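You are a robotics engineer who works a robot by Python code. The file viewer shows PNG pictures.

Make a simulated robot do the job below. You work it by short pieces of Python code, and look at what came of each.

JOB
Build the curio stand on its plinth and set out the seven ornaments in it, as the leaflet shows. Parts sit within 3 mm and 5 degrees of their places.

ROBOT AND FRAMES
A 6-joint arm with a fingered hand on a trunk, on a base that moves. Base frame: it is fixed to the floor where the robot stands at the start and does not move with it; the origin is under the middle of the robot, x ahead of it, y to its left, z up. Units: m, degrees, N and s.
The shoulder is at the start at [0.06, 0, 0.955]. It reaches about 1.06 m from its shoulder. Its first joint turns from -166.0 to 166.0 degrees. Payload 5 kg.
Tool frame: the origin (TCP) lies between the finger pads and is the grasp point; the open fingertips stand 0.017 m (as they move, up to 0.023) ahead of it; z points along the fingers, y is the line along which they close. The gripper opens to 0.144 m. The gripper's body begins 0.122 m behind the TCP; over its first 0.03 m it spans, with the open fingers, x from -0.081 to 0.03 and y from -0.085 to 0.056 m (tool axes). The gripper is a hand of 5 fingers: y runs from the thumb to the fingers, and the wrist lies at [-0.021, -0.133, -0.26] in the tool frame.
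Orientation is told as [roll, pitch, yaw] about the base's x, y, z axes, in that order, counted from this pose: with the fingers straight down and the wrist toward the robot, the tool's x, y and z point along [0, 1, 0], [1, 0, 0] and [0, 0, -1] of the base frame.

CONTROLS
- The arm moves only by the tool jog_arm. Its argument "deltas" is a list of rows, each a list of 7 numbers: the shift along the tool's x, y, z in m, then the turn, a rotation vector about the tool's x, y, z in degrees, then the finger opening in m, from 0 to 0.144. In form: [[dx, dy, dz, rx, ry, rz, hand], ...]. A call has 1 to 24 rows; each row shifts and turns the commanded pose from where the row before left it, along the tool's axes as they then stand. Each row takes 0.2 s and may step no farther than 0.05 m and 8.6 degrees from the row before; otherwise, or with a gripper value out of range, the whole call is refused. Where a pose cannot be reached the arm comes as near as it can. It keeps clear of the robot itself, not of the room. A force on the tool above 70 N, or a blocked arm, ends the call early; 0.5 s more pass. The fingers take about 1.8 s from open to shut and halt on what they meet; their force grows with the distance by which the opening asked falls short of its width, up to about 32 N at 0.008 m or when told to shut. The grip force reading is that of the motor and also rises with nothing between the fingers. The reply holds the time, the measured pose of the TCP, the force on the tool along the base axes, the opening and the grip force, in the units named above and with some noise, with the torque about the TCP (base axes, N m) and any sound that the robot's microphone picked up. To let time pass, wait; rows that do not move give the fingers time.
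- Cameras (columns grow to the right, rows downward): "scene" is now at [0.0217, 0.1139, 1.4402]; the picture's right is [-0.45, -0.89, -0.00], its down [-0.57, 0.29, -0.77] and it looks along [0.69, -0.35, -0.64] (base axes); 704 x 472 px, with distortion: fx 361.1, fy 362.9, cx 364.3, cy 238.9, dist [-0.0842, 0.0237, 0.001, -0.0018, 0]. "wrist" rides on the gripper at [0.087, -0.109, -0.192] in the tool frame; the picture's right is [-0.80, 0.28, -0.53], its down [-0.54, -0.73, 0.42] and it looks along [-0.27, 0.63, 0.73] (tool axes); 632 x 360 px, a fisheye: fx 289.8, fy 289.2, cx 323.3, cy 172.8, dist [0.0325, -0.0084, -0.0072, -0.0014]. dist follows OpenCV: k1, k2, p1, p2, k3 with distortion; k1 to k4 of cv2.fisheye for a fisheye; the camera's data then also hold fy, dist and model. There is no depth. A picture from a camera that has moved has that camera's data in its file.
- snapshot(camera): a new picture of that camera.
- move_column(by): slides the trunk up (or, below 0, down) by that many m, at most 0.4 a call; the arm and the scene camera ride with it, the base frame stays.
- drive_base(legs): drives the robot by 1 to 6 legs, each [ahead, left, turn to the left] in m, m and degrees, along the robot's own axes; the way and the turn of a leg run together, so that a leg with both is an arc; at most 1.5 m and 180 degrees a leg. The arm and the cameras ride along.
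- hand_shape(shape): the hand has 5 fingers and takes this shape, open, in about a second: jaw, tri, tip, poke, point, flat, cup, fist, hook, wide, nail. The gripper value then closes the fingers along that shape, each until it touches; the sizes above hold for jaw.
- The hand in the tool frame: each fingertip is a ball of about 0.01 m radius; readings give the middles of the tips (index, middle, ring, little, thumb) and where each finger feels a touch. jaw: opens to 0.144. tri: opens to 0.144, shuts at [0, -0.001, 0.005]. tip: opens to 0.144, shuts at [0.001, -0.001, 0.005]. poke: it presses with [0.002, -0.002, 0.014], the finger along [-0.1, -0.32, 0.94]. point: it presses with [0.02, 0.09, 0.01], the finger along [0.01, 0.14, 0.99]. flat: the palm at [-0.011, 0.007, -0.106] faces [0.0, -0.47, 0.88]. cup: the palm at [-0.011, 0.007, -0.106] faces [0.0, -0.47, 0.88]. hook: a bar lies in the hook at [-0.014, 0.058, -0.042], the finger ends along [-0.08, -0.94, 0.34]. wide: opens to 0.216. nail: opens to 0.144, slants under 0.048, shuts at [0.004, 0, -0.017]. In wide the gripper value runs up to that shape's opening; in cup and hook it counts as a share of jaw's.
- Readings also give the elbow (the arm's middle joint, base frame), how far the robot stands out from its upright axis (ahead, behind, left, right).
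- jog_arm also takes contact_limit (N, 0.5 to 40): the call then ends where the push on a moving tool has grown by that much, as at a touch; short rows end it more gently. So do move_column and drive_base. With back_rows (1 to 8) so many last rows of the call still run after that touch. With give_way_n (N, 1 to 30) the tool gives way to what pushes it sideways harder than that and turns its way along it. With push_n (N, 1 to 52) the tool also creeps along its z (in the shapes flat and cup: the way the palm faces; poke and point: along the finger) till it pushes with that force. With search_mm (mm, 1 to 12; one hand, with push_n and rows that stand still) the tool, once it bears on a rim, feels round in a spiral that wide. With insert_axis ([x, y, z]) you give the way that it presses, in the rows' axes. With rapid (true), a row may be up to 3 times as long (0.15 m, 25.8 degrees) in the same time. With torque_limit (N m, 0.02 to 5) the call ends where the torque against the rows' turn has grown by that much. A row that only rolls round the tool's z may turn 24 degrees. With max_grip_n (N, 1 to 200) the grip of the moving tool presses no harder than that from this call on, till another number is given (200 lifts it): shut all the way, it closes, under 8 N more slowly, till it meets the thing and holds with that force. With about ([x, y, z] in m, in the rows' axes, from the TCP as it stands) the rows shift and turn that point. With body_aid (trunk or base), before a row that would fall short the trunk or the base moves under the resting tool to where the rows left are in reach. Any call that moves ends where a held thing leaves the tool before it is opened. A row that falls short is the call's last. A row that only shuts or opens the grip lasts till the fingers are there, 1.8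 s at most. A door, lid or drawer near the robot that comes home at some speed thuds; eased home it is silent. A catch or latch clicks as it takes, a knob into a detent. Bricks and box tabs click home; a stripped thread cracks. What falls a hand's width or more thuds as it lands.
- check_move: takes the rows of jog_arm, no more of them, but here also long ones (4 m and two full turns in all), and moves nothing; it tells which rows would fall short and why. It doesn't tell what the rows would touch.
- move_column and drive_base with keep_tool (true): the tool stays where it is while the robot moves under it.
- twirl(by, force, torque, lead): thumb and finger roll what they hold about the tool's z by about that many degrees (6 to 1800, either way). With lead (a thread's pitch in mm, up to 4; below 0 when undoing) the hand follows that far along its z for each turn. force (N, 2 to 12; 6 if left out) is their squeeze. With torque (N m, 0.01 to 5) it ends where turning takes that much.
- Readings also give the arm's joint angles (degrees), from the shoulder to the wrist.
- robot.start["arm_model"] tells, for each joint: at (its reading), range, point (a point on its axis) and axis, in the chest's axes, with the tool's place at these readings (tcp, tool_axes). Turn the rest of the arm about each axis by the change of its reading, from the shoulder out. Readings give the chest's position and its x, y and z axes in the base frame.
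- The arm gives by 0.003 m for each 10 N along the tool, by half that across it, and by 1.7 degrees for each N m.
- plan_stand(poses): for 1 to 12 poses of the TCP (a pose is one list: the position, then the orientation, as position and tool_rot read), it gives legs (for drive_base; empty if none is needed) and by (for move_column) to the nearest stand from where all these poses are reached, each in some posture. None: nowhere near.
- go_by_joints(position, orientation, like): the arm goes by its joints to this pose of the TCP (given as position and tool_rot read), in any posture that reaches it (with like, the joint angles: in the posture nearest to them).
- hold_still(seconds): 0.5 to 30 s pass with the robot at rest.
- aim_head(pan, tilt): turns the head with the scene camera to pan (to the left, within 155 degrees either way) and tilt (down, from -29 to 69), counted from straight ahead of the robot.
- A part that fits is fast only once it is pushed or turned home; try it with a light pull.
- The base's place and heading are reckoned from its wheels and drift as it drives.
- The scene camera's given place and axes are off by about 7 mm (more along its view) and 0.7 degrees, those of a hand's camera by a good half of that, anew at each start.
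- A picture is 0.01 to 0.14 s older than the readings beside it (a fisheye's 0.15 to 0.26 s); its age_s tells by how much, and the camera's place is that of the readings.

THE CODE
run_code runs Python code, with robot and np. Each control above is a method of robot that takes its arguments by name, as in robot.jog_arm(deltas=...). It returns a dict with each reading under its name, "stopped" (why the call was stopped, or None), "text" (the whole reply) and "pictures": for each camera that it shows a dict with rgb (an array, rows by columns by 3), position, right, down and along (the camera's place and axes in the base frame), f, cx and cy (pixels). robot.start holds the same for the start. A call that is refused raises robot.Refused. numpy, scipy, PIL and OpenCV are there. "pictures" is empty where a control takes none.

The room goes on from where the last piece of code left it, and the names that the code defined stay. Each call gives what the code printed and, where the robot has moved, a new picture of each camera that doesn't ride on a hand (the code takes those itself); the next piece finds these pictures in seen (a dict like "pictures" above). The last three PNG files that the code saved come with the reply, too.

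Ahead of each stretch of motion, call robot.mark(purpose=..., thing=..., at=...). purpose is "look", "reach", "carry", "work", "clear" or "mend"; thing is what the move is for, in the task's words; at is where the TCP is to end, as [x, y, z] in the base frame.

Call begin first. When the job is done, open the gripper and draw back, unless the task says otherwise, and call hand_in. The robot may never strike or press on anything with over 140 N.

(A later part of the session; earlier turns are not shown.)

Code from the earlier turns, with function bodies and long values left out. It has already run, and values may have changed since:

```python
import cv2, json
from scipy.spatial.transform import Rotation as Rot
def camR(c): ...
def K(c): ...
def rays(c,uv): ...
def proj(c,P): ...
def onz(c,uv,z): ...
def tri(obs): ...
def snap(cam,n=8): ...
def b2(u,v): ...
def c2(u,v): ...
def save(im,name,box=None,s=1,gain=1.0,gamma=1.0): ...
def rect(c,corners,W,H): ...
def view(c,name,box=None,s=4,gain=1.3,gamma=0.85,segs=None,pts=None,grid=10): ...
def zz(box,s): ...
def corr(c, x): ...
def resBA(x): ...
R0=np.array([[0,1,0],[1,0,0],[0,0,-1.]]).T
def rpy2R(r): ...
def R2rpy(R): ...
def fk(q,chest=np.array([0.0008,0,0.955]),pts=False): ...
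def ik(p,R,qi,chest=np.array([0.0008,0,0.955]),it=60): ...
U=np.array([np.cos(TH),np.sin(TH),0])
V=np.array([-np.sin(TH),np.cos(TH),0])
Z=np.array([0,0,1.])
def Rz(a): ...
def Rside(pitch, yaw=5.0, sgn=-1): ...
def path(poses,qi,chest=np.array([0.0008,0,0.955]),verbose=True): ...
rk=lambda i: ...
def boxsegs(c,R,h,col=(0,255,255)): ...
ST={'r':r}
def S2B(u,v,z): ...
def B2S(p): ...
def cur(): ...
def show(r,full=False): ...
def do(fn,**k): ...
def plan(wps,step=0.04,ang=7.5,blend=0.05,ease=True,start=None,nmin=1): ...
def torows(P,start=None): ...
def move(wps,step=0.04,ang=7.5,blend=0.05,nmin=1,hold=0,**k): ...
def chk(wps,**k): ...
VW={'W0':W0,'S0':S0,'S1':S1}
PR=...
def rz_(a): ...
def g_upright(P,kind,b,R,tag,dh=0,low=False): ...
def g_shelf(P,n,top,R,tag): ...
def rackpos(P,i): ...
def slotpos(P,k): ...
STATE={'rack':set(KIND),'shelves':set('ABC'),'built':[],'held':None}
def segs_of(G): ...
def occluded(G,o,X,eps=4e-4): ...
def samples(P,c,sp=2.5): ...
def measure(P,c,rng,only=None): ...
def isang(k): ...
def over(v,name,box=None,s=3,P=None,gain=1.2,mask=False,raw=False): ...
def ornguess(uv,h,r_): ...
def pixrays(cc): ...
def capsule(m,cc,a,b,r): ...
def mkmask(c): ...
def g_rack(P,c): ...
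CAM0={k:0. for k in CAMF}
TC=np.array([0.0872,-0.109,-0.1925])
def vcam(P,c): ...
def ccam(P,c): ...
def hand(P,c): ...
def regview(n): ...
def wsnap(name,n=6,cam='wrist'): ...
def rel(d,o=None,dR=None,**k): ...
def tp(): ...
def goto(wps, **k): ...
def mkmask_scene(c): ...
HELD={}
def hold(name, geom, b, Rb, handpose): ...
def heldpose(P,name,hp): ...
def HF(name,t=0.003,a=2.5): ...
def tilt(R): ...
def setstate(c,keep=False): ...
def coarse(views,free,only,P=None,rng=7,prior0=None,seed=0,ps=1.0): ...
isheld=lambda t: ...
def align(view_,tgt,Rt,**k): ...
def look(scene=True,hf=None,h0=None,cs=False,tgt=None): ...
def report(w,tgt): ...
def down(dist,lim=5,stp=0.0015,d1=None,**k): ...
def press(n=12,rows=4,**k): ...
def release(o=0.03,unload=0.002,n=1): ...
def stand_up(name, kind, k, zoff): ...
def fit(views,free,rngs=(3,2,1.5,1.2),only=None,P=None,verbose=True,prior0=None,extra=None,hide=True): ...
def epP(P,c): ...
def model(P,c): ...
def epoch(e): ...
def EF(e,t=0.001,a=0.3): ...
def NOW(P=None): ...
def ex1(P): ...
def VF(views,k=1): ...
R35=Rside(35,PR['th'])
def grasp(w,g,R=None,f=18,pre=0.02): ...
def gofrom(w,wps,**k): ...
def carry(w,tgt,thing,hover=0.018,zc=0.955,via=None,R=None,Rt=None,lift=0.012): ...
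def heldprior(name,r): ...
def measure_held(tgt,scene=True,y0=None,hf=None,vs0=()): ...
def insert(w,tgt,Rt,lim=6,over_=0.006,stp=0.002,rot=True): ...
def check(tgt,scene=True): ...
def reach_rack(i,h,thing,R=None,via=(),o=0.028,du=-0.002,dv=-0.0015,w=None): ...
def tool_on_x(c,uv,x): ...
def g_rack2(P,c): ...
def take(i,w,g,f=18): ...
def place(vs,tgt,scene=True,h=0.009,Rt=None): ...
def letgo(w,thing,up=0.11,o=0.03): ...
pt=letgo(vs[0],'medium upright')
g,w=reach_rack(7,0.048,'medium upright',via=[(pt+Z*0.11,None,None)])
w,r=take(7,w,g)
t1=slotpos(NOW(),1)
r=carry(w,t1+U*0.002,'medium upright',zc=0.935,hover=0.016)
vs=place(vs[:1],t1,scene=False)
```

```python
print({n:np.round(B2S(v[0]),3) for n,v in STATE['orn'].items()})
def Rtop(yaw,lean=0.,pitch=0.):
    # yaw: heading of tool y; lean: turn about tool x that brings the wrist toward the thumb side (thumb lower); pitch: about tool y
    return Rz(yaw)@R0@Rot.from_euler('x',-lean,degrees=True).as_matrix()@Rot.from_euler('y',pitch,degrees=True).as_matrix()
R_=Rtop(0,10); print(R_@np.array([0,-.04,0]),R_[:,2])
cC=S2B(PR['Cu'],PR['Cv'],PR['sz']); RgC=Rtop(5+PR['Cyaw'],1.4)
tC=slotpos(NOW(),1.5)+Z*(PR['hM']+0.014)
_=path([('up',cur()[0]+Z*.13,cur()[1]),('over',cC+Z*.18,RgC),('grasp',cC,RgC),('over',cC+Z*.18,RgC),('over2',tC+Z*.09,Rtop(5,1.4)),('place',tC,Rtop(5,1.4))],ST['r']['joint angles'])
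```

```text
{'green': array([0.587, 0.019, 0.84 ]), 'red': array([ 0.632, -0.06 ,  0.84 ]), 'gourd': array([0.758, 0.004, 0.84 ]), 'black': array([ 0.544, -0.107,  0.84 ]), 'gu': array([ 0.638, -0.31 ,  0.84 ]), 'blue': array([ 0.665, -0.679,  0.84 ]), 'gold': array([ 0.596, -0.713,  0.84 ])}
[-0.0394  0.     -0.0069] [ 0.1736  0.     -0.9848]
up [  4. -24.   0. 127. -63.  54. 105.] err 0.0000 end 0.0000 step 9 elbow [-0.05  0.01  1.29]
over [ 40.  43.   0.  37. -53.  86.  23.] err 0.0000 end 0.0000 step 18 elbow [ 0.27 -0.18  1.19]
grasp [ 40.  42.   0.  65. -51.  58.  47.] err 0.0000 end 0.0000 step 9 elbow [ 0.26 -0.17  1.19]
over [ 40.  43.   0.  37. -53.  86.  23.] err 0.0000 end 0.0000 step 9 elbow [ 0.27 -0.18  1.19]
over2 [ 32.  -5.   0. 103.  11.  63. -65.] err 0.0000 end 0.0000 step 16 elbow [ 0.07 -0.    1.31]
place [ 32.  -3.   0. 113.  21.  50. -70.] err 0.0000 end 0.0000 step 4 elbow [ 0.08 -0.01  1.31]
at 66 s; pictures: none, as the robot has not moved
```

```python
pt=letgo(vs[0],'medium upright',up=0.13); stand_up('U1','M',1,lambda P:0.)
gC=S2B(PR['Cu'],PR['Cv'],PR['zm']+0.016)-V*0.0005
robot.mark(purpose='reach',thing='short shelf',at=list(gC))
Rm=Rot.from_rotvec(Rot.from_matrix(RgC@R35.T).as_rotvec()*0.9).as_matrix()@R35
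a=pt.copy(); a[2]=1.045; b=gC.copy(); b[2]=1.045
r=goto([(a,None,0.03),(b,Rm,0.074),(gC+Z*0.035,RgC,0.074)],blend=0.06); print(r['fingertips'])
vs=look(); w=vs[0]; p,Rh=hand(PR,VW[w]); print('hand - aim',np.round(B2S(p-gC)*1e3,1),np.round(B2S(np.degrees(Rot.from_matrix(Rh@RgC.T).as_rotvec())),2))
over(w,'a.png',(150,80,450,360),3,raw=False,gain=1.3); over(vs[1],'b.png',(430,200,704,350),5)
```

```text
t 67.6 stop None S [ 0.5305 -0.189   0.9126] rot [36.8, -1.1, -85.6] F [0.0, -0.1, -0.3] T [-0.01, -0.03, -0.01] open 0.0304 grip 0.1 q [3.7, -15.6, 0.0, 140.2, -80.4, 40.8, 136.8]
    {'mean force': [0.01, 0.0, 0.41], "joints allow a turn about the tool's z of": [190.0, -20.0]}
t 72.5 stop None S [ 0.5508 -0.6214  0.8895] rot [0.5, -1.0, -85.7] F [0.4, 0.3, -1.0] T [-0.02, -0.02, 0.03] open 0.0727 grip 0.0 q [40.6, 40.5, 0.0, 62.0, -49.4, 62.2, 42.6]
    {"joints allow a turn about the tool's z of": [30.0, -90.0]}
    err mm [ 1.8  0.4 -2.1] deg [ 0.32 -0.36  0.29]
[[0.013, 0.0474, 0.006], [-0.0124, 0.0473, 0.0061], [-0.035, -0.0099, -0.079], [-0.0516, -0.012, -0.0872], [0.0001, -0.0476, 0.0042]]
W27:380/0.35 extra  
hand - aim [ 0.4 -0.1 33.7] [ 0.39 -0.42  0.34]
at 72 s; pictures: scene, a.png, b.png
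```

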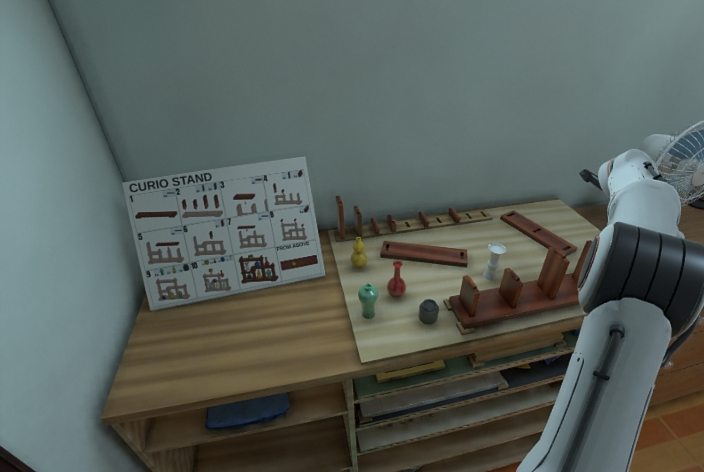

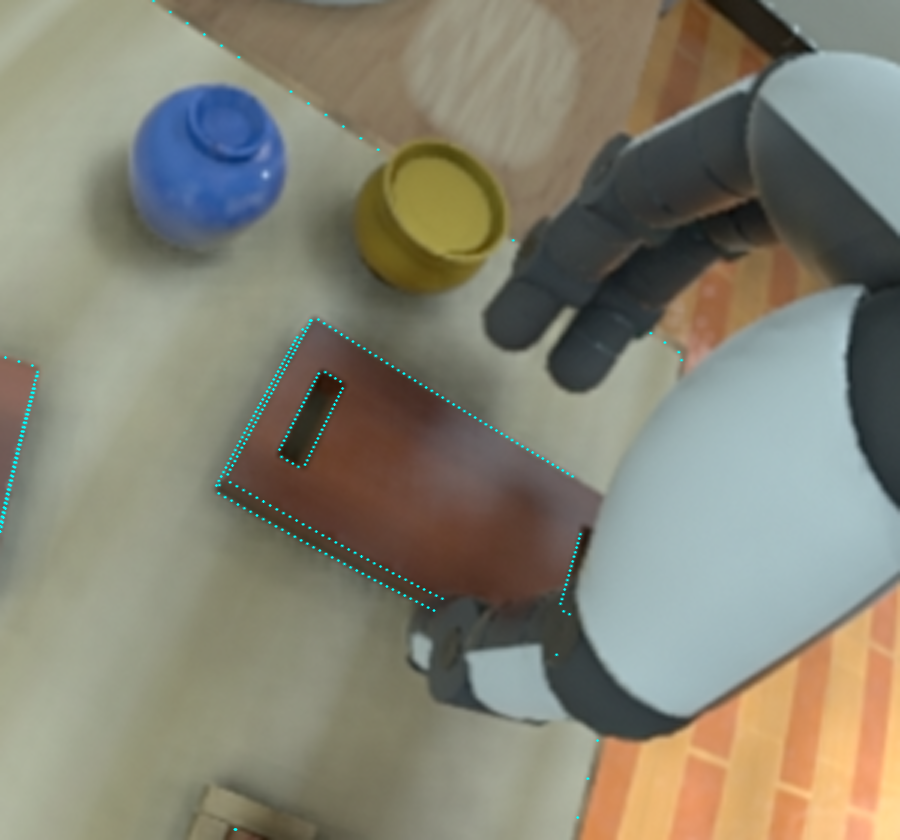

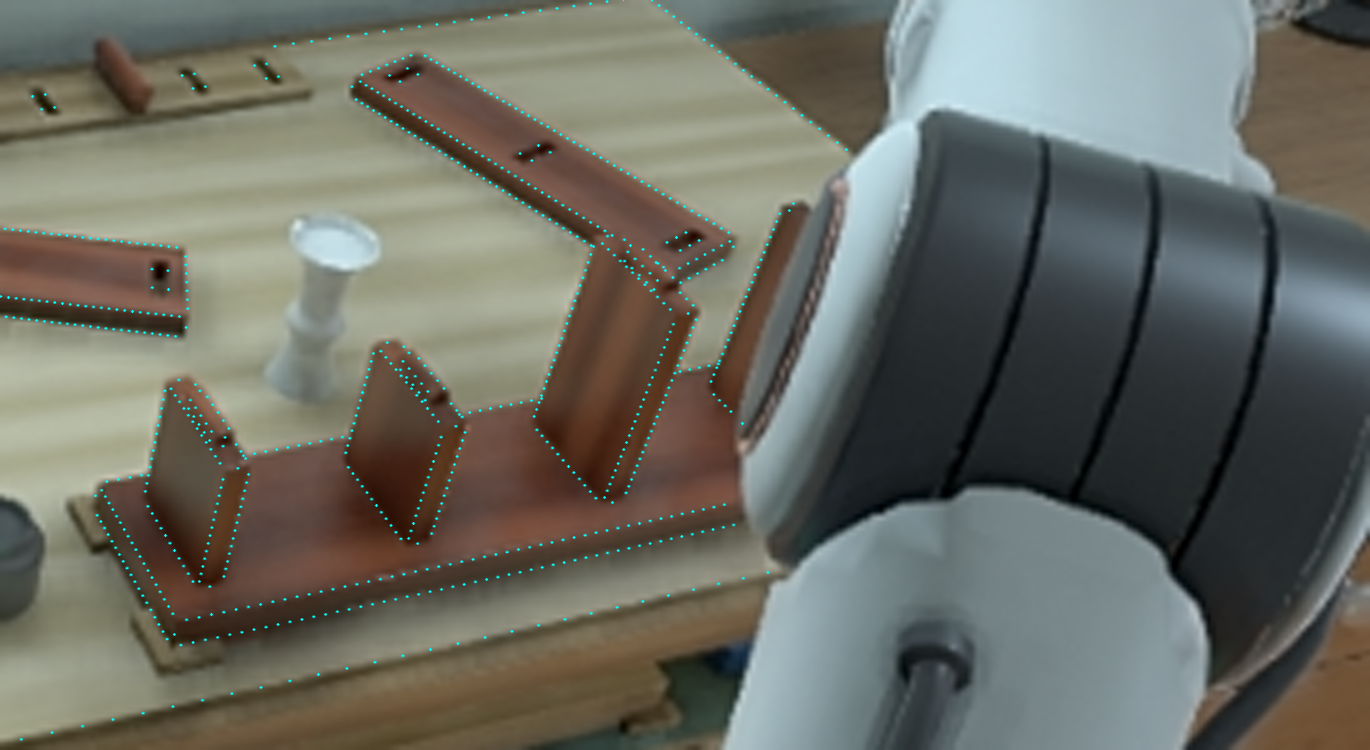

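```python
def touchdown(w,g,R,over_=0.005,lim=2.0):
    ph,Rh=hand(PR,VW[w]); p,Rc=cur(); dR=R@Rh.T; q=p+g-ph; h=ph[2]-g[2]; o=ST['o']
    zs=list(np.linspace(h,0.005,max(2,int(np.ceil((h-0.005)/0.005))+1))[1:])+list(np.arange(0.003,-over_-1e-6,-0.002))
    r=do(robot.jog_arm,deltas=torows([(q+Z*z,dR@Rc,o) for z in zs]),contact_limit=lim)
    vs=look(scene=False); p,Rh=hand(PR,VW[vs[0]]); print('hand - aim',np.round(B2S(p-g)*1e3,1),np.round(B2S(np.degrees(Rot.from_matrix(Rh@R.T).as_rotvec())),2),r['fingertips'])
    return vs[0]
w=touchdown(w,gC,RgC); over(w,'a.png',(200,130,420,330),4,raw=False,gain=1.3)
```

```text
t 74.8 stop stopped in row 9: the force on the tool changed by as much as was asked; the commanded pose now lies on the row's line, as far along as the tool got S [ 0.5494 -0.6224  0.8566] rot [-0.3, -1.3, -86.2] F [-1.0, -1.4, 1.6] T [0.05, -0.02, 0.02] open 0.073 grip 0.2 q [40.3, 41.9, 0.0, 64.2, -51.0, 59.5, 46.8]
    {'touch': [None, None, None, None, [0.005, -0.0546, 0.017]], "joints allow a turn about the tool's z of": [40.0, -100.0], 'stopped in row 9': "the force on the tool changed by as much as was asked; the commanded pose now lies on the row's line, as far along as the tool got"}
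W28:360/0.41 extra  
hand - aim [0.4 0.4 2.5] [ 0.11  0.29 -0.19] [[0.013, 0.0474, 0.006], [-0.0124, 0.0473, 0.0061], [-0.035, -0.0099, -0.079], [-0.0516, -0.012, -0.0872], [0.0001, -0.0476, 0.0042]]
at 75 s; pictures: scene, a.png
```

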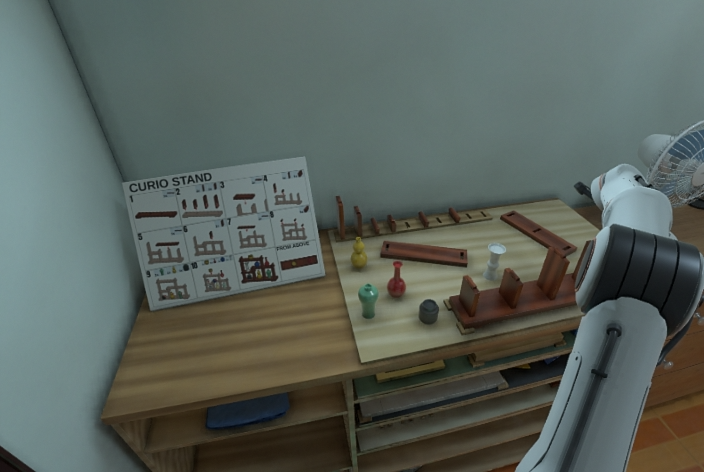

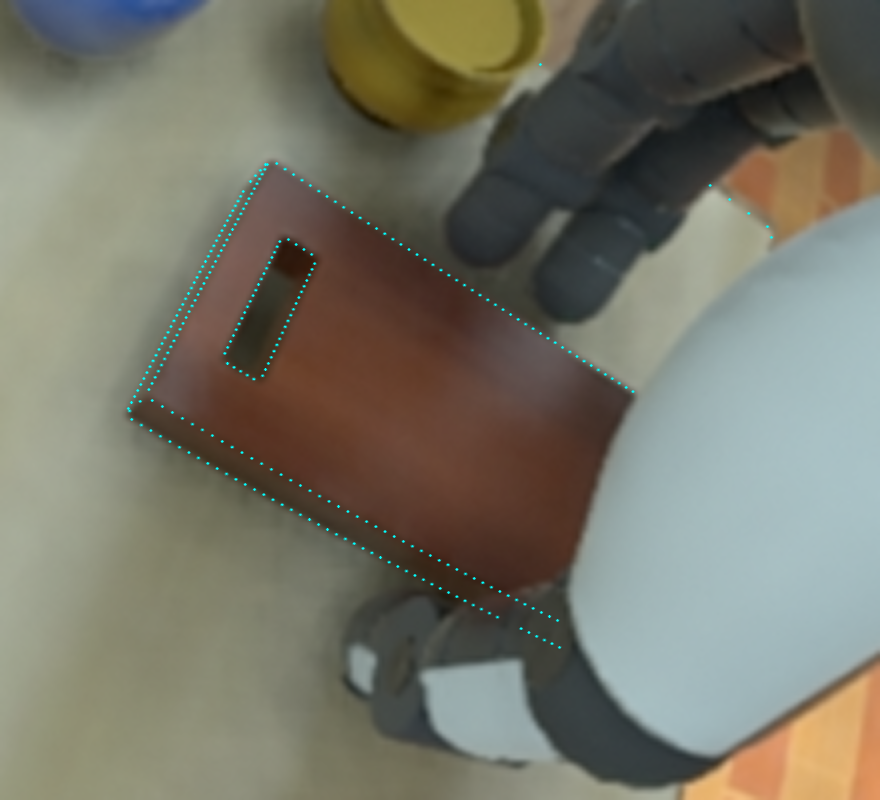

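```python
LEAN=-1.0; RgC=Rtop(5+PR['Cyaw'],LEAN)
ph,Rh=hand(PR,VW[w]); p,Rc=cur(); R2=RgC@Rh.T@Rc; q=p+S2B(0,-0.0004,-0.0020)
ST['o']=0.0
r=do(robot.jog_arm,deltas=torows([(q,R2,0.072),(q,R2,0.0),(q,R2,0.0)]),max_grip_n=18); print(r['fingertips'])
STATE['shelves'].discard('C'); w=look(scene=False)[0]
hold('hC',lambda P,b,R:g_shelf(P,'C',b,R,'held'),S2B(PR['Cu'],PR['Cv'],PR['sz']),rz_(5+PR['Cyaw']),hand(PR,VW[w])); setstate(VW[w])
print(HELD['hC'][1].T@HELD['hC'][0]); over(w,'a.png',(200,130,420,330),4,raw=False,gain=1.3)
```

```text
t 76.5 stop None S [ 0.5511 -0.6226  0.8551] rot [0.1, 0.3, -86.1] F [1.6, -0.1, 3.9] T [-0.07, -0.05, 0.1] open 0.0542 grip 18.3 q [40.9, 42.6, 0.0, 62.6, -48.9, 60.6, 44.1]
    {'mean force': [0.71, -0.81, 2.72], 'touch': [[0.014, 0.0318, 0.0078], [-0.0123, 0.0293, 0.0059], None, None, [-0.0004, -0.0315, 0.0042]], "joints allow a turn about the tool's z of": [30.0, -90.0]}
[[0.011, 0.0373, 0.0063], [-0.0133, 0.0367, 0.006], [-0.035, -0.0104, -0.0836], [-0.0511, -0.0109, -0.0923], [-0.0002, -0.039, 0.0047]]
W29:212/0.49 extra  
[-0.0004 -0.001  -0.0026]
at 77 s; pictures: scene, a.png
```

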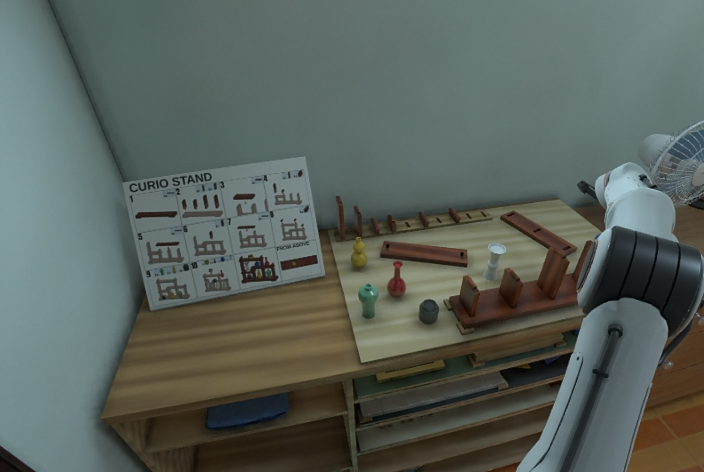

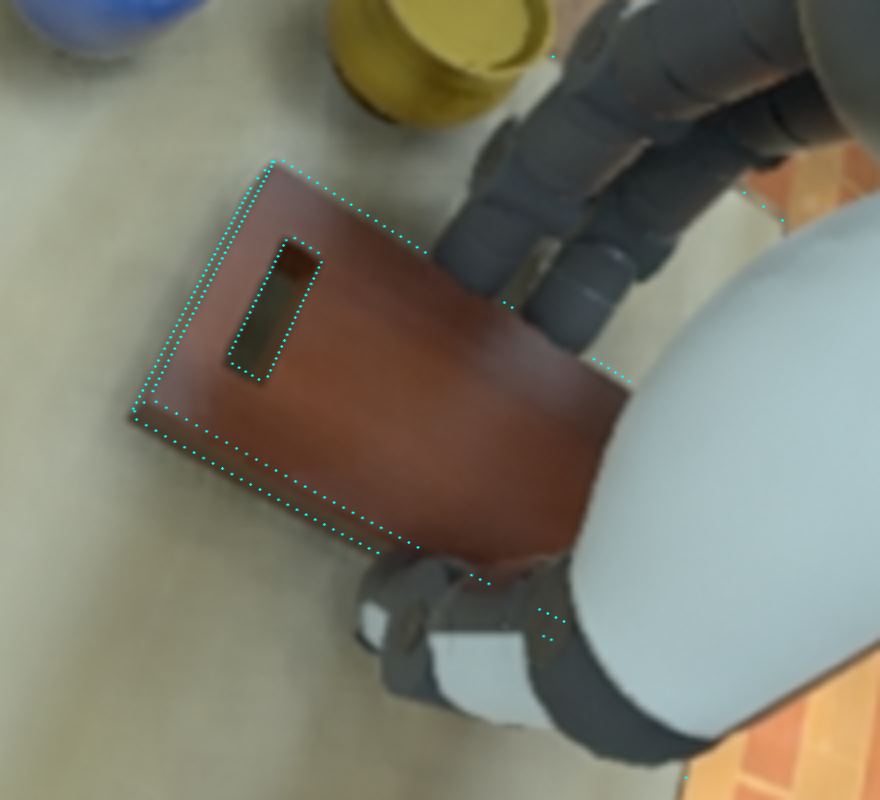

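```python
ST_=0.014
tC=slotpos(NOW(),1.5)+Z*(PR['hM']+ST_)
Rp=Rtop(PR['th'],LEAN)
r=carry(w,tC+U*0.001,'short shelf',hover=0.02,zc=1.03,R=Rp); print(r['fingertips'])
def shelfprior(n): return {n+'x':.001,n+'y':.001,n+'z':.001,n+'u_a':2.,n+'v_a':2.,n+'z_a':1.5}
vs=measure_held(tC,y0=0.,hf=shelfprior('hC'))
over(vs[0],'a.png',(200,130,420,360),4,raw=False,gain=1.3)
```

```text
t 81.8 stop None S [ 0.5323 -0.2388  0.9711] rot [0.4, 1.5, 5.1] F [-0.2, 0.3, -0.1] T [0.04, -0.02, 0.03] open 0.0531 grip 18.4 q [31.7, -2.4, 0.0, 108.3, 13.2, 56.2, -65.8]
    {'touch': [[0.013, 0.0292, 0.0062], [-0.0119, 0.0295, 0.0058], None, None, [-0.0002, -0.0314, 0.0035]], "joints allow a turn about the tool's z of": [170.0, -80.0]}
[[0.0128, 0.0363, 0.0064], [-0.0119, 0.0371, 0.006], [-0.0359, -0.0073, -0.0929], [-0.0521, -0.0079, -0.1001], [-0.0002, -0.039, 0.0047]]
W30:715/0.31 extra  
coarse n 291 score 301.1 (was 206.3) hCx -1.5, hCy 0.6, hCz 0.0, hCu_a 0.51, hCv_a -0.34, hCz_a 0.14
coarse n 296 score 303.5 (was 299.7) hCx -1.7, hCy 0.7, hCz 0.4, hCu_a 0.45, hCv_a 0.41, hCz_a 0.08
W30:847/0.32 S30:779/0.20 extra  hCx -1.4±0.3, hCy 0.4±0.1, hCz -0.3±0.4, hCu_a 0.66±0.31, hCv_a 0.05±0.47, hCz_a -0.00±0.24
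y0 0.0
part - target mm [-2.2 -1.3 22.6] tilt [0.74 1.16 0.13]
at 82 s; pictures: scene, b.png, a.png
```

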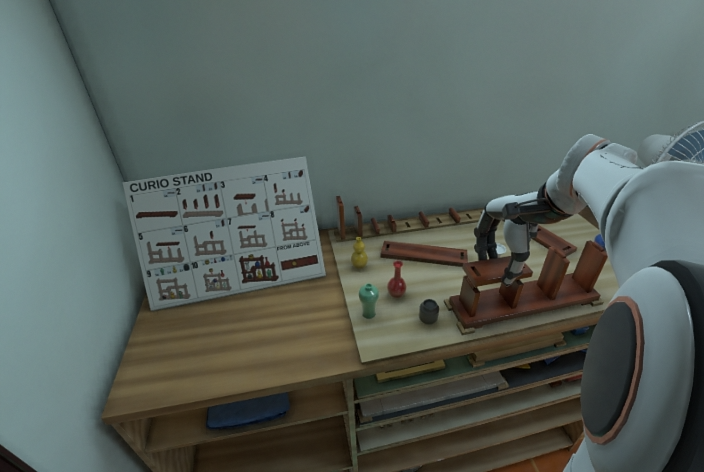

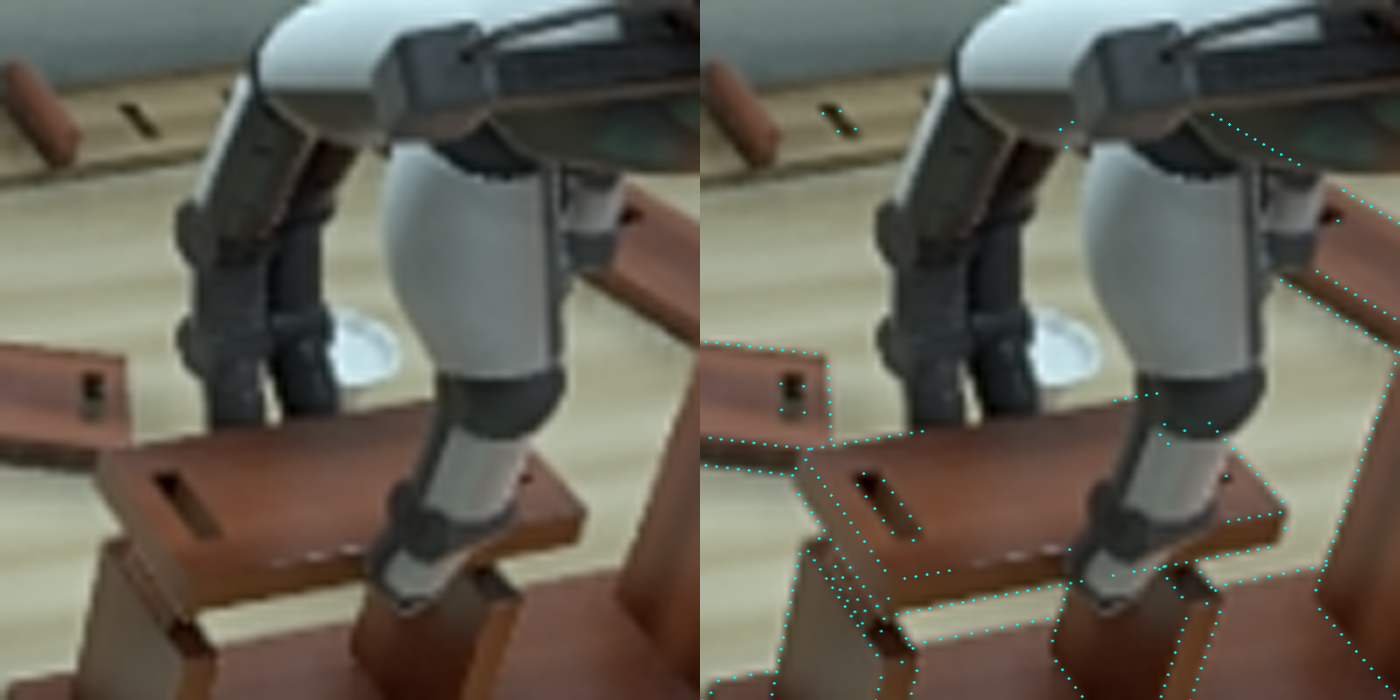

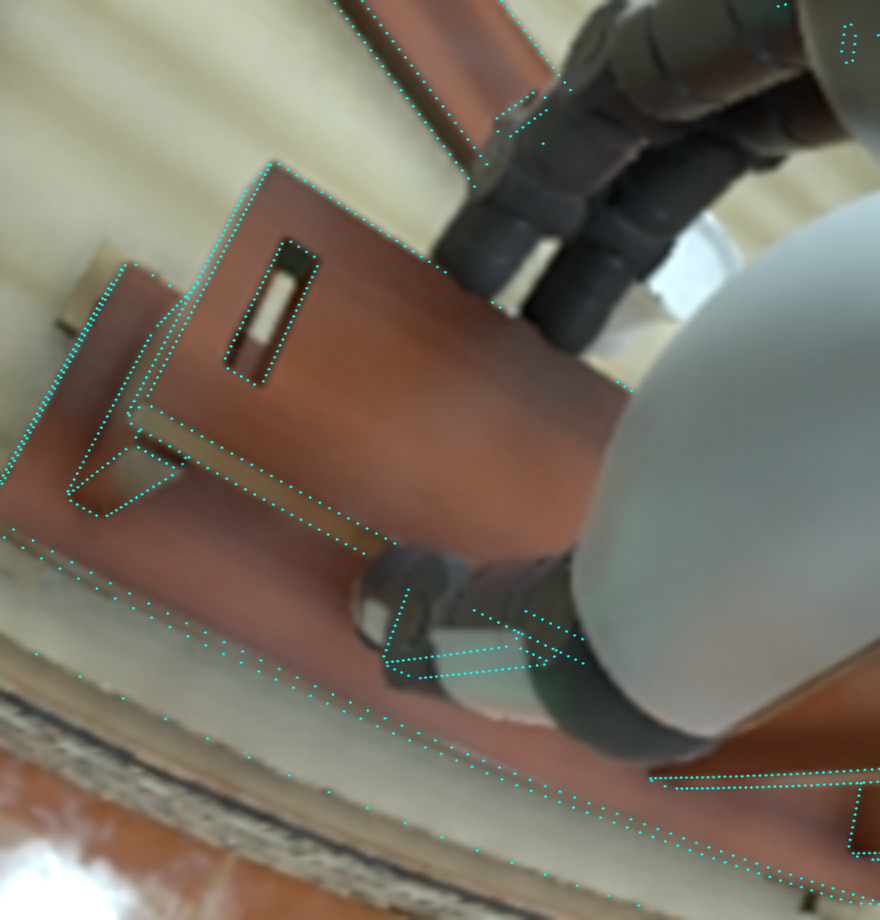

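```python
setstate0=setstate
PALM=np.int32([[402,104],[420,97],[455,106],[530,149],[632,209],[632,360],[544,360],[489,321],[466,266],[385,305],[350,300],[343,275],[349,236],[378,197],[410,175]])
def setstate(c,keep=False):
    setstate0(c,keep); m=np.zeros_like(c['mask']); cc=ccam(PR,c); p,R=c['tcp']; tips=np.array(c['r']['fingertips']); t=tips[4]
    k=t+np.array([0,-.013,-.02]); k2=np.array([0.002,t[1]*.6-.042,-.065])
    if c['model']=='fisheye':
        cv2.fillPoly(m,[PALM],1); capsule(m,cc,p+R@(t+[0,-.003,0]),p+R@k,.010); capsule(m,cc,p+R@k,p+R@k2,.0115)
        for i in (0,1):
            if tips[i,2]>-.04:
                d=tips[i]+np.array([0,.016,-.012]); e=np.array([tips[i,0],tips[i,1]*.6+.033,-.04]); capsule(m,cc,p+R@d,p+R@e,.009); capsule(m,cc,p+R@e,p+R@np.array([tips[i,0],.04,-.10]),.011)
    else:
        capsule(m,cc,p+R@t,p+R@k,.008); capsule(m,cc,p+R@k,p+R@k2,.010); capsule(m,cc,p+R@k2,p+R@np.array([0,-.06,-.13]),.017)
        capsule(m,cc,p+R@np.array([-.015,-.085,-.185]),p+R@np.array([-.02,.0,-.12]),.035); capsule(m,cc,p+R@TC,p+R@np.array([0,-.11,-.22]),.016)
    c['mask']|=m
epoch('e2')
for v in ('W26','W27','S27','W30','S30'): VW[v]['state']['ep']='e2'; setstate(VW[v],keep=True)
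UF=lambda names:{n+k:s for n in names for k,s in (('x',.0004),('y',.0004),('u_a',.5),('v_a',.3))}
hf=shelfprior('hC'); h0={k:0. for k in hf}
fit(['W27','S27','W30','S30'],{**hf,**VF(['W27','W30']),**EF('e2'),**UF(['U1','U2','U3','U4'])},rngs=(1.5,1.2,1.0),prior0={**CAM0,**h0})
tC=slotpos(NOW(),1.5)+Z*(PR['hM']+ST_); RT=rz_(NOW()['th']+NOW()['pyaw']); report('W30',tC)
over('W30','a.png',(180,130,420,360),4,raw=False,gain=1.3,mask=True)
```

```text
W27:370/0.36 S27:747/0.18 W30:831/0.29 S30:755/0.21 extra  hCx -1.3±0.3, hCy 0.4±0.1, hCz -0.6±0.5, hCu_a 0.71±0.34, hCv_a -0.06±0.48, hCz_a -0.01±0.26, e2du 0.3±0.2, e2dv 0.0±0.2, e2yaw 0.01±0.07, U1x 0.2±0.3, U1y -0.2±0.3, U1u_a 0.30±0.26, U1v_a 0.10±0.21, U2x 0.1±0.3, U2y -0.0±0.3, U2u_a 0.09±0.32, U2v_a 0.12±0.26, U3x 0.2±0.3, U3y -0.3±0.3, U3u_a 0.60±0.21, U3v_a 0.19±0.18, U4x -0.0±0.3, U4y 0.0±0.3, U4u_a 0.15±0.28, U4v_a 0.16±0.20
part - target mm [-2.  -1.4 22.4] tilt [0.8  1.1  0.12]
at 82 s; pictures: a.png
```

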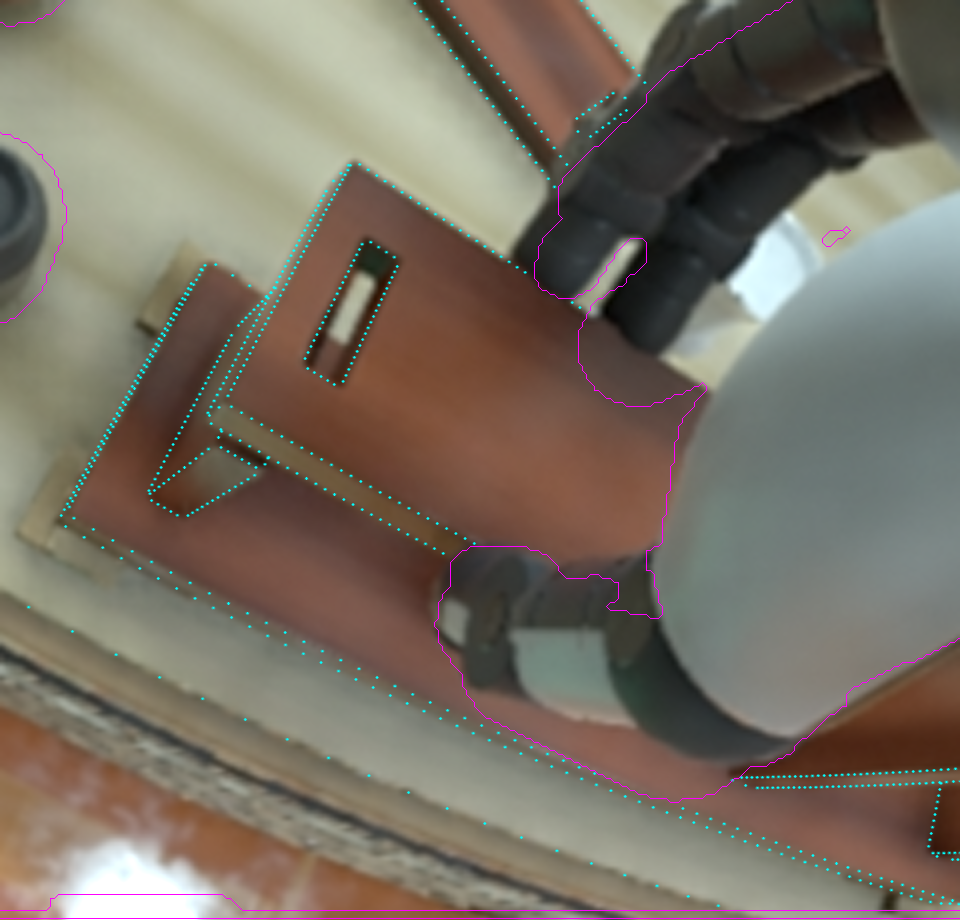

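```python
def place(vs,tgt,scene=True,h=0.009,Rt=None,hf=None,y0=None,lim=6,go=True):
    Rt=RT if Rt is None else Rt
    r=align(vs[0],tgt+Z*h,Rt,step=0.008); v2=measure_held(tgt,scene=scene,vs0=vs,hf=hf,y0=y0)
    b,Rb=heldpose(PR,STATE['hname'],hand(PR,VW[v2[0]]))
    if np.linalg.norm((b-tgt)[:2])>0.004 or (b-tgt)[2]<0.0055 or not go: print('NOT INSERTED'); return v2
    r=insert(v2[0],tgt,Rt,rot=np.abs(tilt(Rb)-tilt(Rt)).max()>0.5,lim=lim); return check(tgt,scene)
vs=place(['W30','S30'],tC+U*0.0003,hf=shelfprior('hC'),y0=0.)
```

```text
t 82.7 stop None S [ 0.5337 -0.2365  0.9592] rot [-0.6, 0.1, 5.1] F [0.6, -0.2, -0.9] T [0.01, 0.0, 0.01] open 0.0531 grip 17.8 q [31.3, -3.0, 0.0, 111.1, 16.2, 51.9, -66.7]
    {'touch': [[0.0133, 0.029, 0.0061], [-0.0118, 0.0291, 0.0055], None, None, [0.0004, -0.0311, 0.0038]], "joints allow a turn about the tool's z of": [180.0, -90.0]}
    err mm [-0.9  0.8  1.5] deg [-0.2  -0.3   0.13]
W31:676/0.28 extra  
W30:829/0.29 S30:755/0.21 W31:818/0.30 S31:717/0.21 extra  hCx -1.5±0.3, hCy 0.4±0.1, hCz -0.4±0.4, hCu_a 0.74±0.27, hCv_a 0.12±0.34, hCz_a -0.05±0.21
y0 0.0
part - target mm [1.  0.7 8.8] tilt [-0.09 -0.06  0.03]
t 85.0 stop stopped in row 9: the force on the tool changed by as much as was asked; the commanded pose now lies on the row's line, as far along as the tool got S [ 0.5327 -0.2365  0.9505] rot [-0.6, 0.1, 5.1] F [-0.2, -0.3, -0.4] T [0.04, 0.0, 0.03] open 0.0532 grip 18.2 q [31.5, -2.7, 0.0, 111.9, 17.3, 50.8, -67.5]
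    {'touch': [[0.013, 0.0288, 0.0055], [-0.012, 0.0291, 0.0056], None, None, [0.0016, -0.0308, 0.0047]], "joints allow a turn about the tool's z of": [180.0, -90.0], 'stopped in row 9': "the force on the tool changed by as much as was asked; the commanded pose now lies on the row's line, as far along as the tool got"}
    moved [-1.  -0.  -8.7] to go was 8.8
W32:683/0.28 extra  
part - target mm [ 0.4 -0.2  0.4] tilt [-0.05 -0.12  0.05]
at 85 s; pictures: scene, a.png, b.png
```

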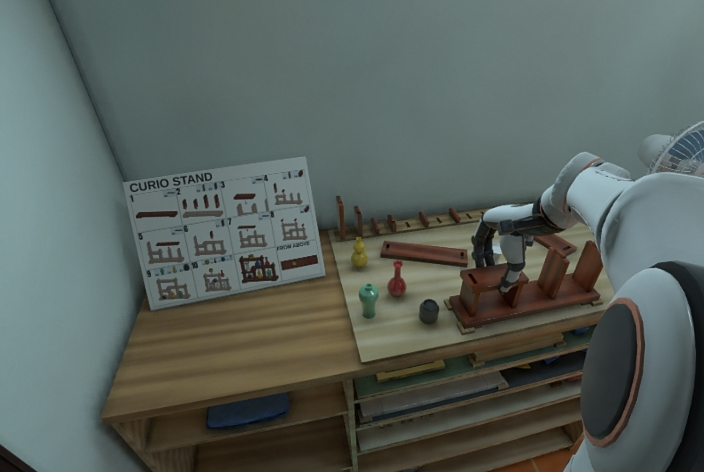

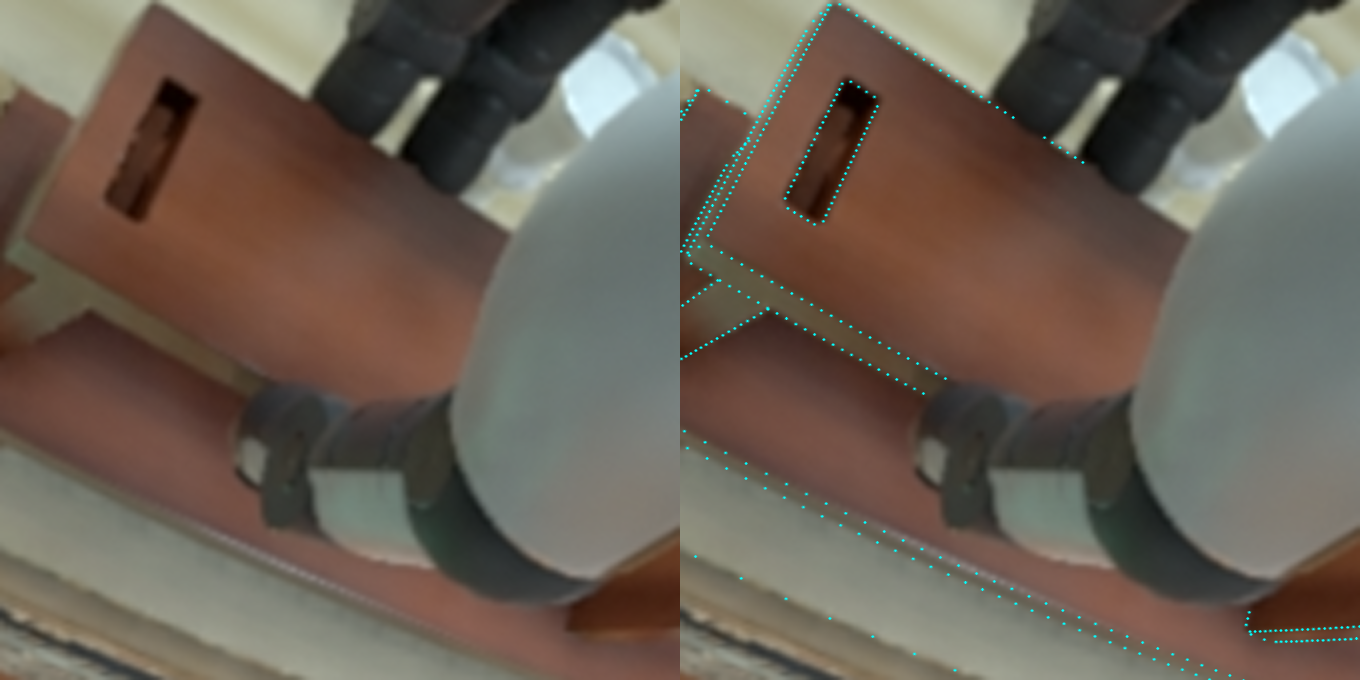

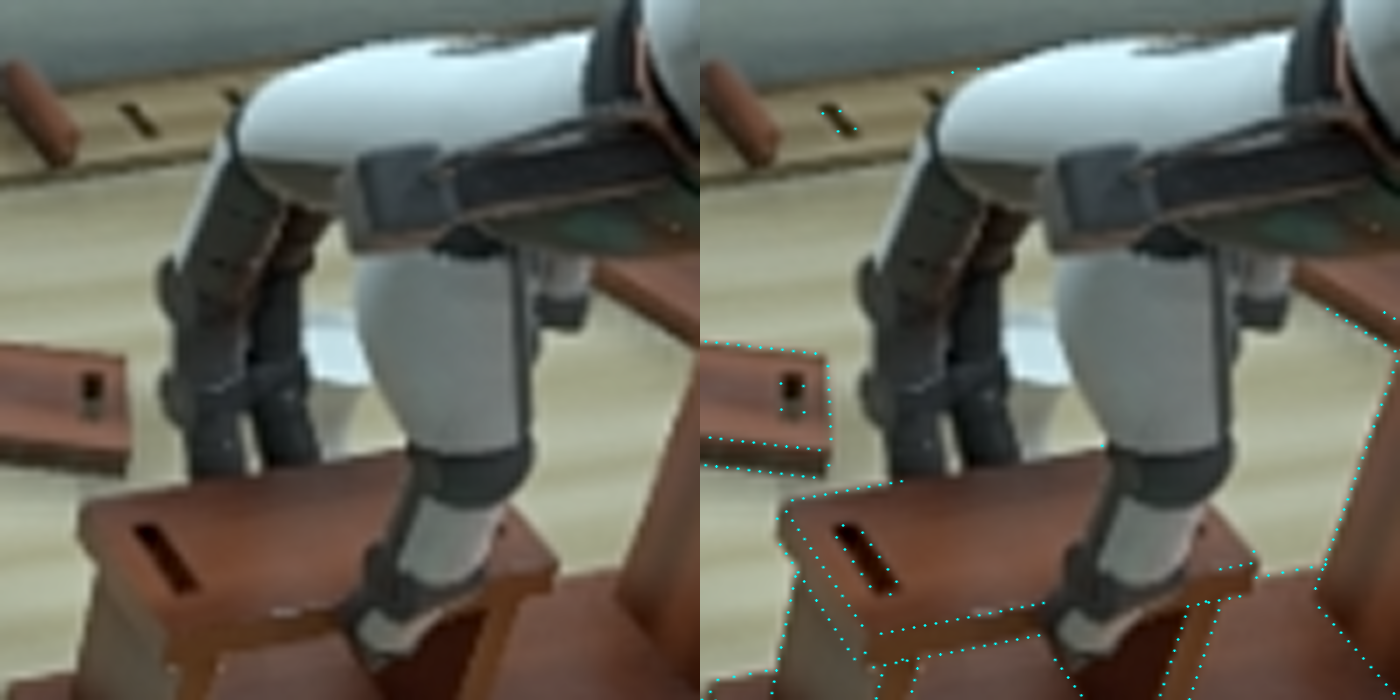

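```python
def shelf_on(name,n,k,zoff):
    for s in ('x','y','u_a','v_a','z_a','dz'): PR[name+s]=0.
    def f(P,c):
        R=rz_(P['th']+P['pyaw']); b=slotpos(P,k)+R@np.array([P[name+'x'],P[name+'y'],zoff(P)+P[name+'dz']])
        return g_shelf(P,n,b,R@Rot.from_rotvec(np.radians([P[name+'u_a'],P[name+'v_a'],P[name+'z_a']])).as_matrix(),name)
    STATE['built'].append(f); STATE['held']=None
R25=Rside(25,PR['th'])
pt,Rt=hand(PR,VW[vs[0]]); g=rackpos(PR,4)+Z*0.022
_=path([('up',pt+Z*.07,Rt),('pre',g-U*0.035+Z*.075,R25),('g',g,R25),('up',g+Z*.15,R25),('over',slotpos(PR,2)+Z*.15,R25),('place',slotpos(PR,2)+Z*.105,R25)],ST['r']['joint angles'])
pt=letgo(vs[0],'short shelf',up=0.07,o=0.076); shelf_on('SC','C',1.5,lambda P:P['hM']+ST_)
mid=(pt+g)/2; mid[2]=1.03
Rm=Rot.from_rotvec(Rot.from_matrix(R25@Rt.T).as_rotvec()*0.6).as_matrix()@Rt
g,w=reach_rack(4,0.027,'short upright',R=R25,o=0.025,du=-0.001,via=[(pt+Z*0.08,None,None),(mid,Rm,0.04)])
```

```text
up [ 31.  -4.   0. 104.  10.  61. -64.] err 0.0000 end 0.0000 step 5 elbow [ 0.07 -0.01  1.31]
pre [ -6.  41.   0.  58. -64.  76.  91.] err 0.0000 end 0.0000 step 20 elbow [0.32 0.03 1.2 ]
g [ -6.  51.   0.  52. -64.  73.  95.] err 0.0000 end 0.0000 step 4 elbow [0.36 0.03 1.15]
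up [ -6.  57.   0.  20. -68.  98.  68.] err 0.0000 end 0.0000 step 15 elbow [0.38 0.04 1.12]
over [ 19. -12.   0. 117. -50.  51.  81.] err 0.0000 end 0.0000 step 26 elbow [0.03 0.01 1.31]
place [ 19. -10.   0. 121. -53.  45.  89.] err 0.0000 end 0.0000 step 4 elbow [0.04 0.01 1.31]
t 86.7 stop None S [ 0.5339 -0.239   0.9492] rot [-0.6, 0.0, 5.1] F [0.0, 0.3, 0.5] T [-0.01, 0.01, 0.02] open 0.0754 grip 0.0 q [31.5, -2.7, 0.0, 112.1, 17.4, 50.7, -67.6]
    {'mean force': [0.0, -0.05, 0.39], "joints allow a turn about the tool's z of": [180.0, -90.0]}
t 91.5 stop None S [ 0.898  -0.1241  0.8774] rot [25.2, -0.1, -84.6] F [-0.7, 0.9, -0.1] T [0.03, 0.0, -0.02] open 0.0241 grip 0.0 q [-6.1, 49.8, 0.0, 52.3, -63.8, 72.4, 95.2]
    {"joints allow a turn about the tool's z of": [10.0, -160.0]}
    err mm [-0.1  1.   1.3] deg [ 0.02 -0.16  0.27]
W33:798/0.27 extra  
hand - aim [ 1.3 -0.2 -0.2] [-0.11 -0.05  0.08] touch None
at 91 s; pictures: scene, a.png
```

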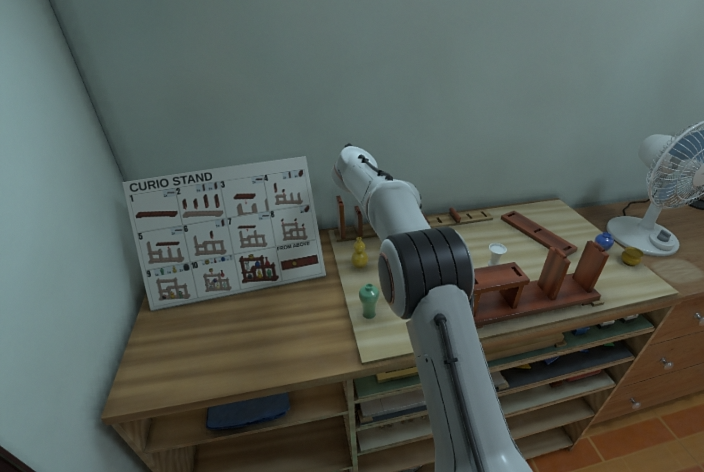

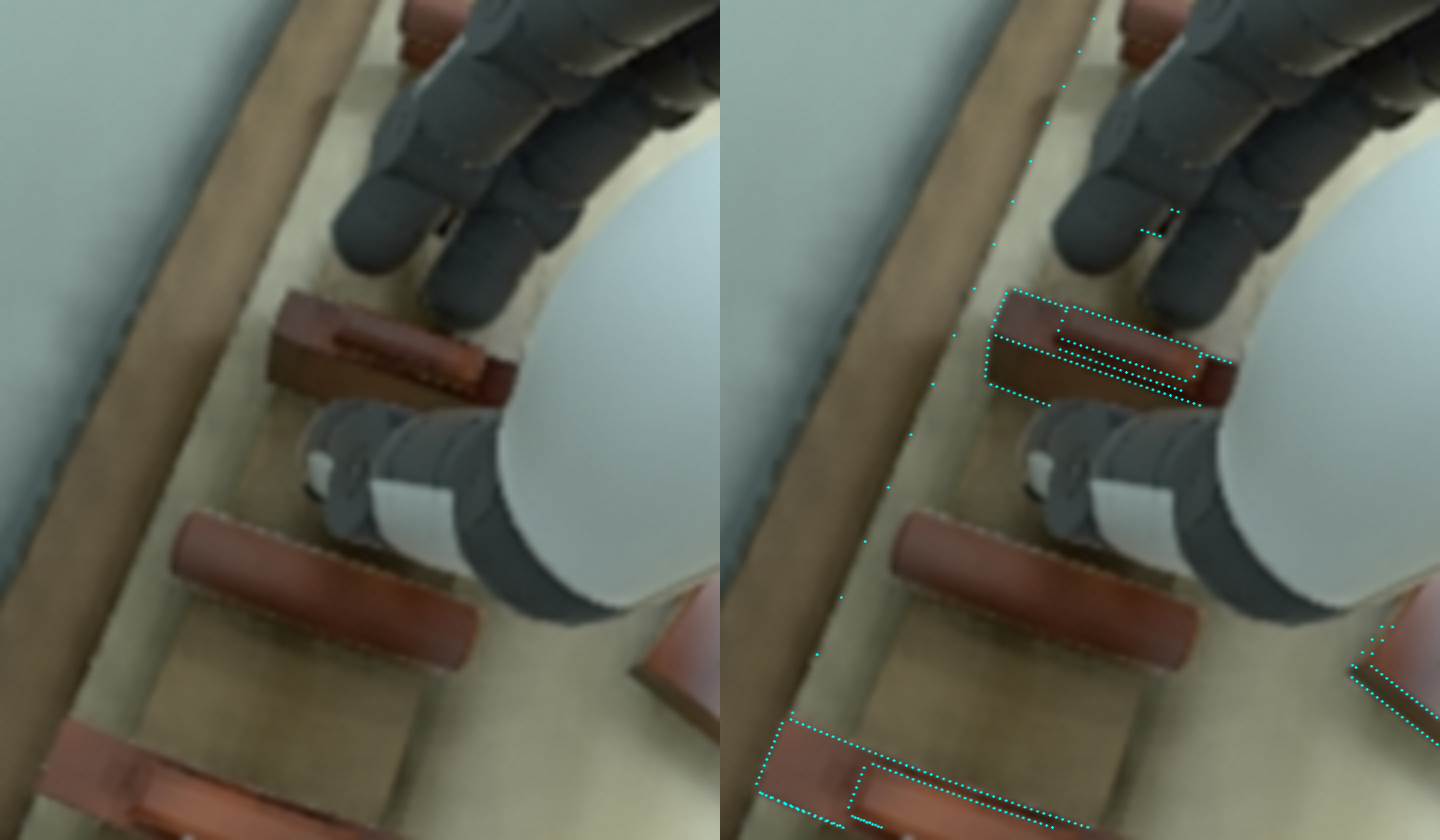

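```python
def carry(w,tgt,thing,hover=0.018,zc=0.955,via=None,R=None,lift=0.012,z0=None,blend=0.04):
    ph,Rh=hand(PR,VW[w]); R=R35 if R is None else R; b,Rb=heldpose(PR,STATE['hname'],(ph,Rh)); off=R@Rh.T@(ph-b)
    robot.mark(purpose='carry',thing=thing,at=list(tgt+off))
    p,Rc=cur(); rows=torows([(p+Z*lift*.3,Rc,0.),(p+Z*lift,Rc,0.)])
    a=b.copy(); a[2]=max(zc if z0 is None else z0,b[2]+0.04); e=tgt.copy(); e[2]=max(zc,tgt[2]+hover+0.03)
    W_=[a+(ph-b)]+[x+off for x in (via or [])]+[e+off,tgt+Z*hover+off]; Rn=R@Rh.T@Rc
    rv=Rot.from_matrix(Rn@Rc.T).as_rotvec(); cum=np.r_[0,np.cumsum(np.linalg.norm(np.diff(W_[:-1],axis=0),axis=1))]; fr=list(cum/cum[-1])+[1]
    wps=[(x-ph+p,Rot.from_rotvec(rv*f).as_matrix()@Rc,0.) for x,f in zip(W_,fr)]
    st=(p+Z*lift,Rc); rows+=torows(plan(wps,blend=blend,start=st),start=st)
    ck=robot.check_move(deltas=rows[:24])['text']
    if not ck.startswith('every row'): print(ck); raise RuntimeError('reach')
    for i in range(0,len(rows),24):
        r=do(robot.jog_arm,deltas=rows[i:i+24])
        if r['stopped']: break
    return r
w,r=take(4,w,g-Z*0.005)
tS=slotpos(NOW(),2)+Z*(PR['hM']+ST_)
assert r['gripper_force']>10 and 0.003<r['opening']<0.012
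r=carry(w,tS+U*0.002,'short upright',zc=0.995,z0=0.91,hover=0.017,R=R25,via=[S2B(0.68,-0.21,0.995)])
vs=measure_held(tS)
```

```text
t 93.3 stop None S [ 0.8955 -0.1257  0.871 ] rot [25.1, -0.1, -84.6] F [0.2, 0.0, -0.6] T [0.0, -0.02, 0.02] open 0.0067 grip 17.6 q [-6.1, 49.6, 0.0, 53.4, -63.9, 71.7, 96.2]
    {'mean force': [0.3, -0.31, -0.01], 'touch': [[0.0125, 0.006, 0.0063], [-0.0133, 0.006, 0.0046], None, None, [0.0004, -0.0054, 0.0037]], "joints allow a turn about the tool's z of": [20.0, -70.0]}
   tips [[0.0117, 0.0125, 0.0066], [-0.0125, 0.0133, 0.0047], [-0.0347, -0.0096, -0.0868], [-0.0506, -0.0106, -0.0945], [0.0, -0.0142, 0.0043]]
W34:742/0.28 extra  
in hand [ 0.0024  0.0014 -0.0221]
t 97.6 stop None S [ 0.53   -0.2894  0.9865] rot [25.1, 0.0, -84.9] F [-0.3, 0.7, -1.1] T [-0.02, -0.02, 0.01] open 0.0067 grip 18.0 q [18.8, -10.8, 0.0, 119.6, -51.8, 47.6, 85.7]
    {'touch': [[0.012, 0.0062, 0.0062], [-0.0126, 0.0056, 0.0061], None, None, [0.0002, -0.0059, 0.0042]], "joints allow a turn about the tool's z of": [180.0, -30.0]}
W35:690/0.18 extra  
coarse n 80 score 75.7 (was 73.3) h4x -0.2, h4y -1.1, h4z 0.1, h4u_a 1.71, h4v_a 0.42, h4z_a 0.35
coarse n 85 score 79.0 (was 77.9) h4x -0.1, h4y -1.2, h4z -0.1, h4u_a 0.81, h4v_a 0.42, h4z_a 0.43
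W35:736/0.18 S35:566/0.21 extra  h4x -0.1±0.2, h4y -1.2±0.3, h4z 0.0±0.5, h4u_a 1.05±1.06, h4v_a 0.63±0.81, h4z_a 0.80±0.58
y0 -0.0012296981546126146
part - target mm [ 0.1 -0.3 18.5] tilt [1.23 0.67 0.51]
at 98 s; pictures: scene, a.png, b.png
```

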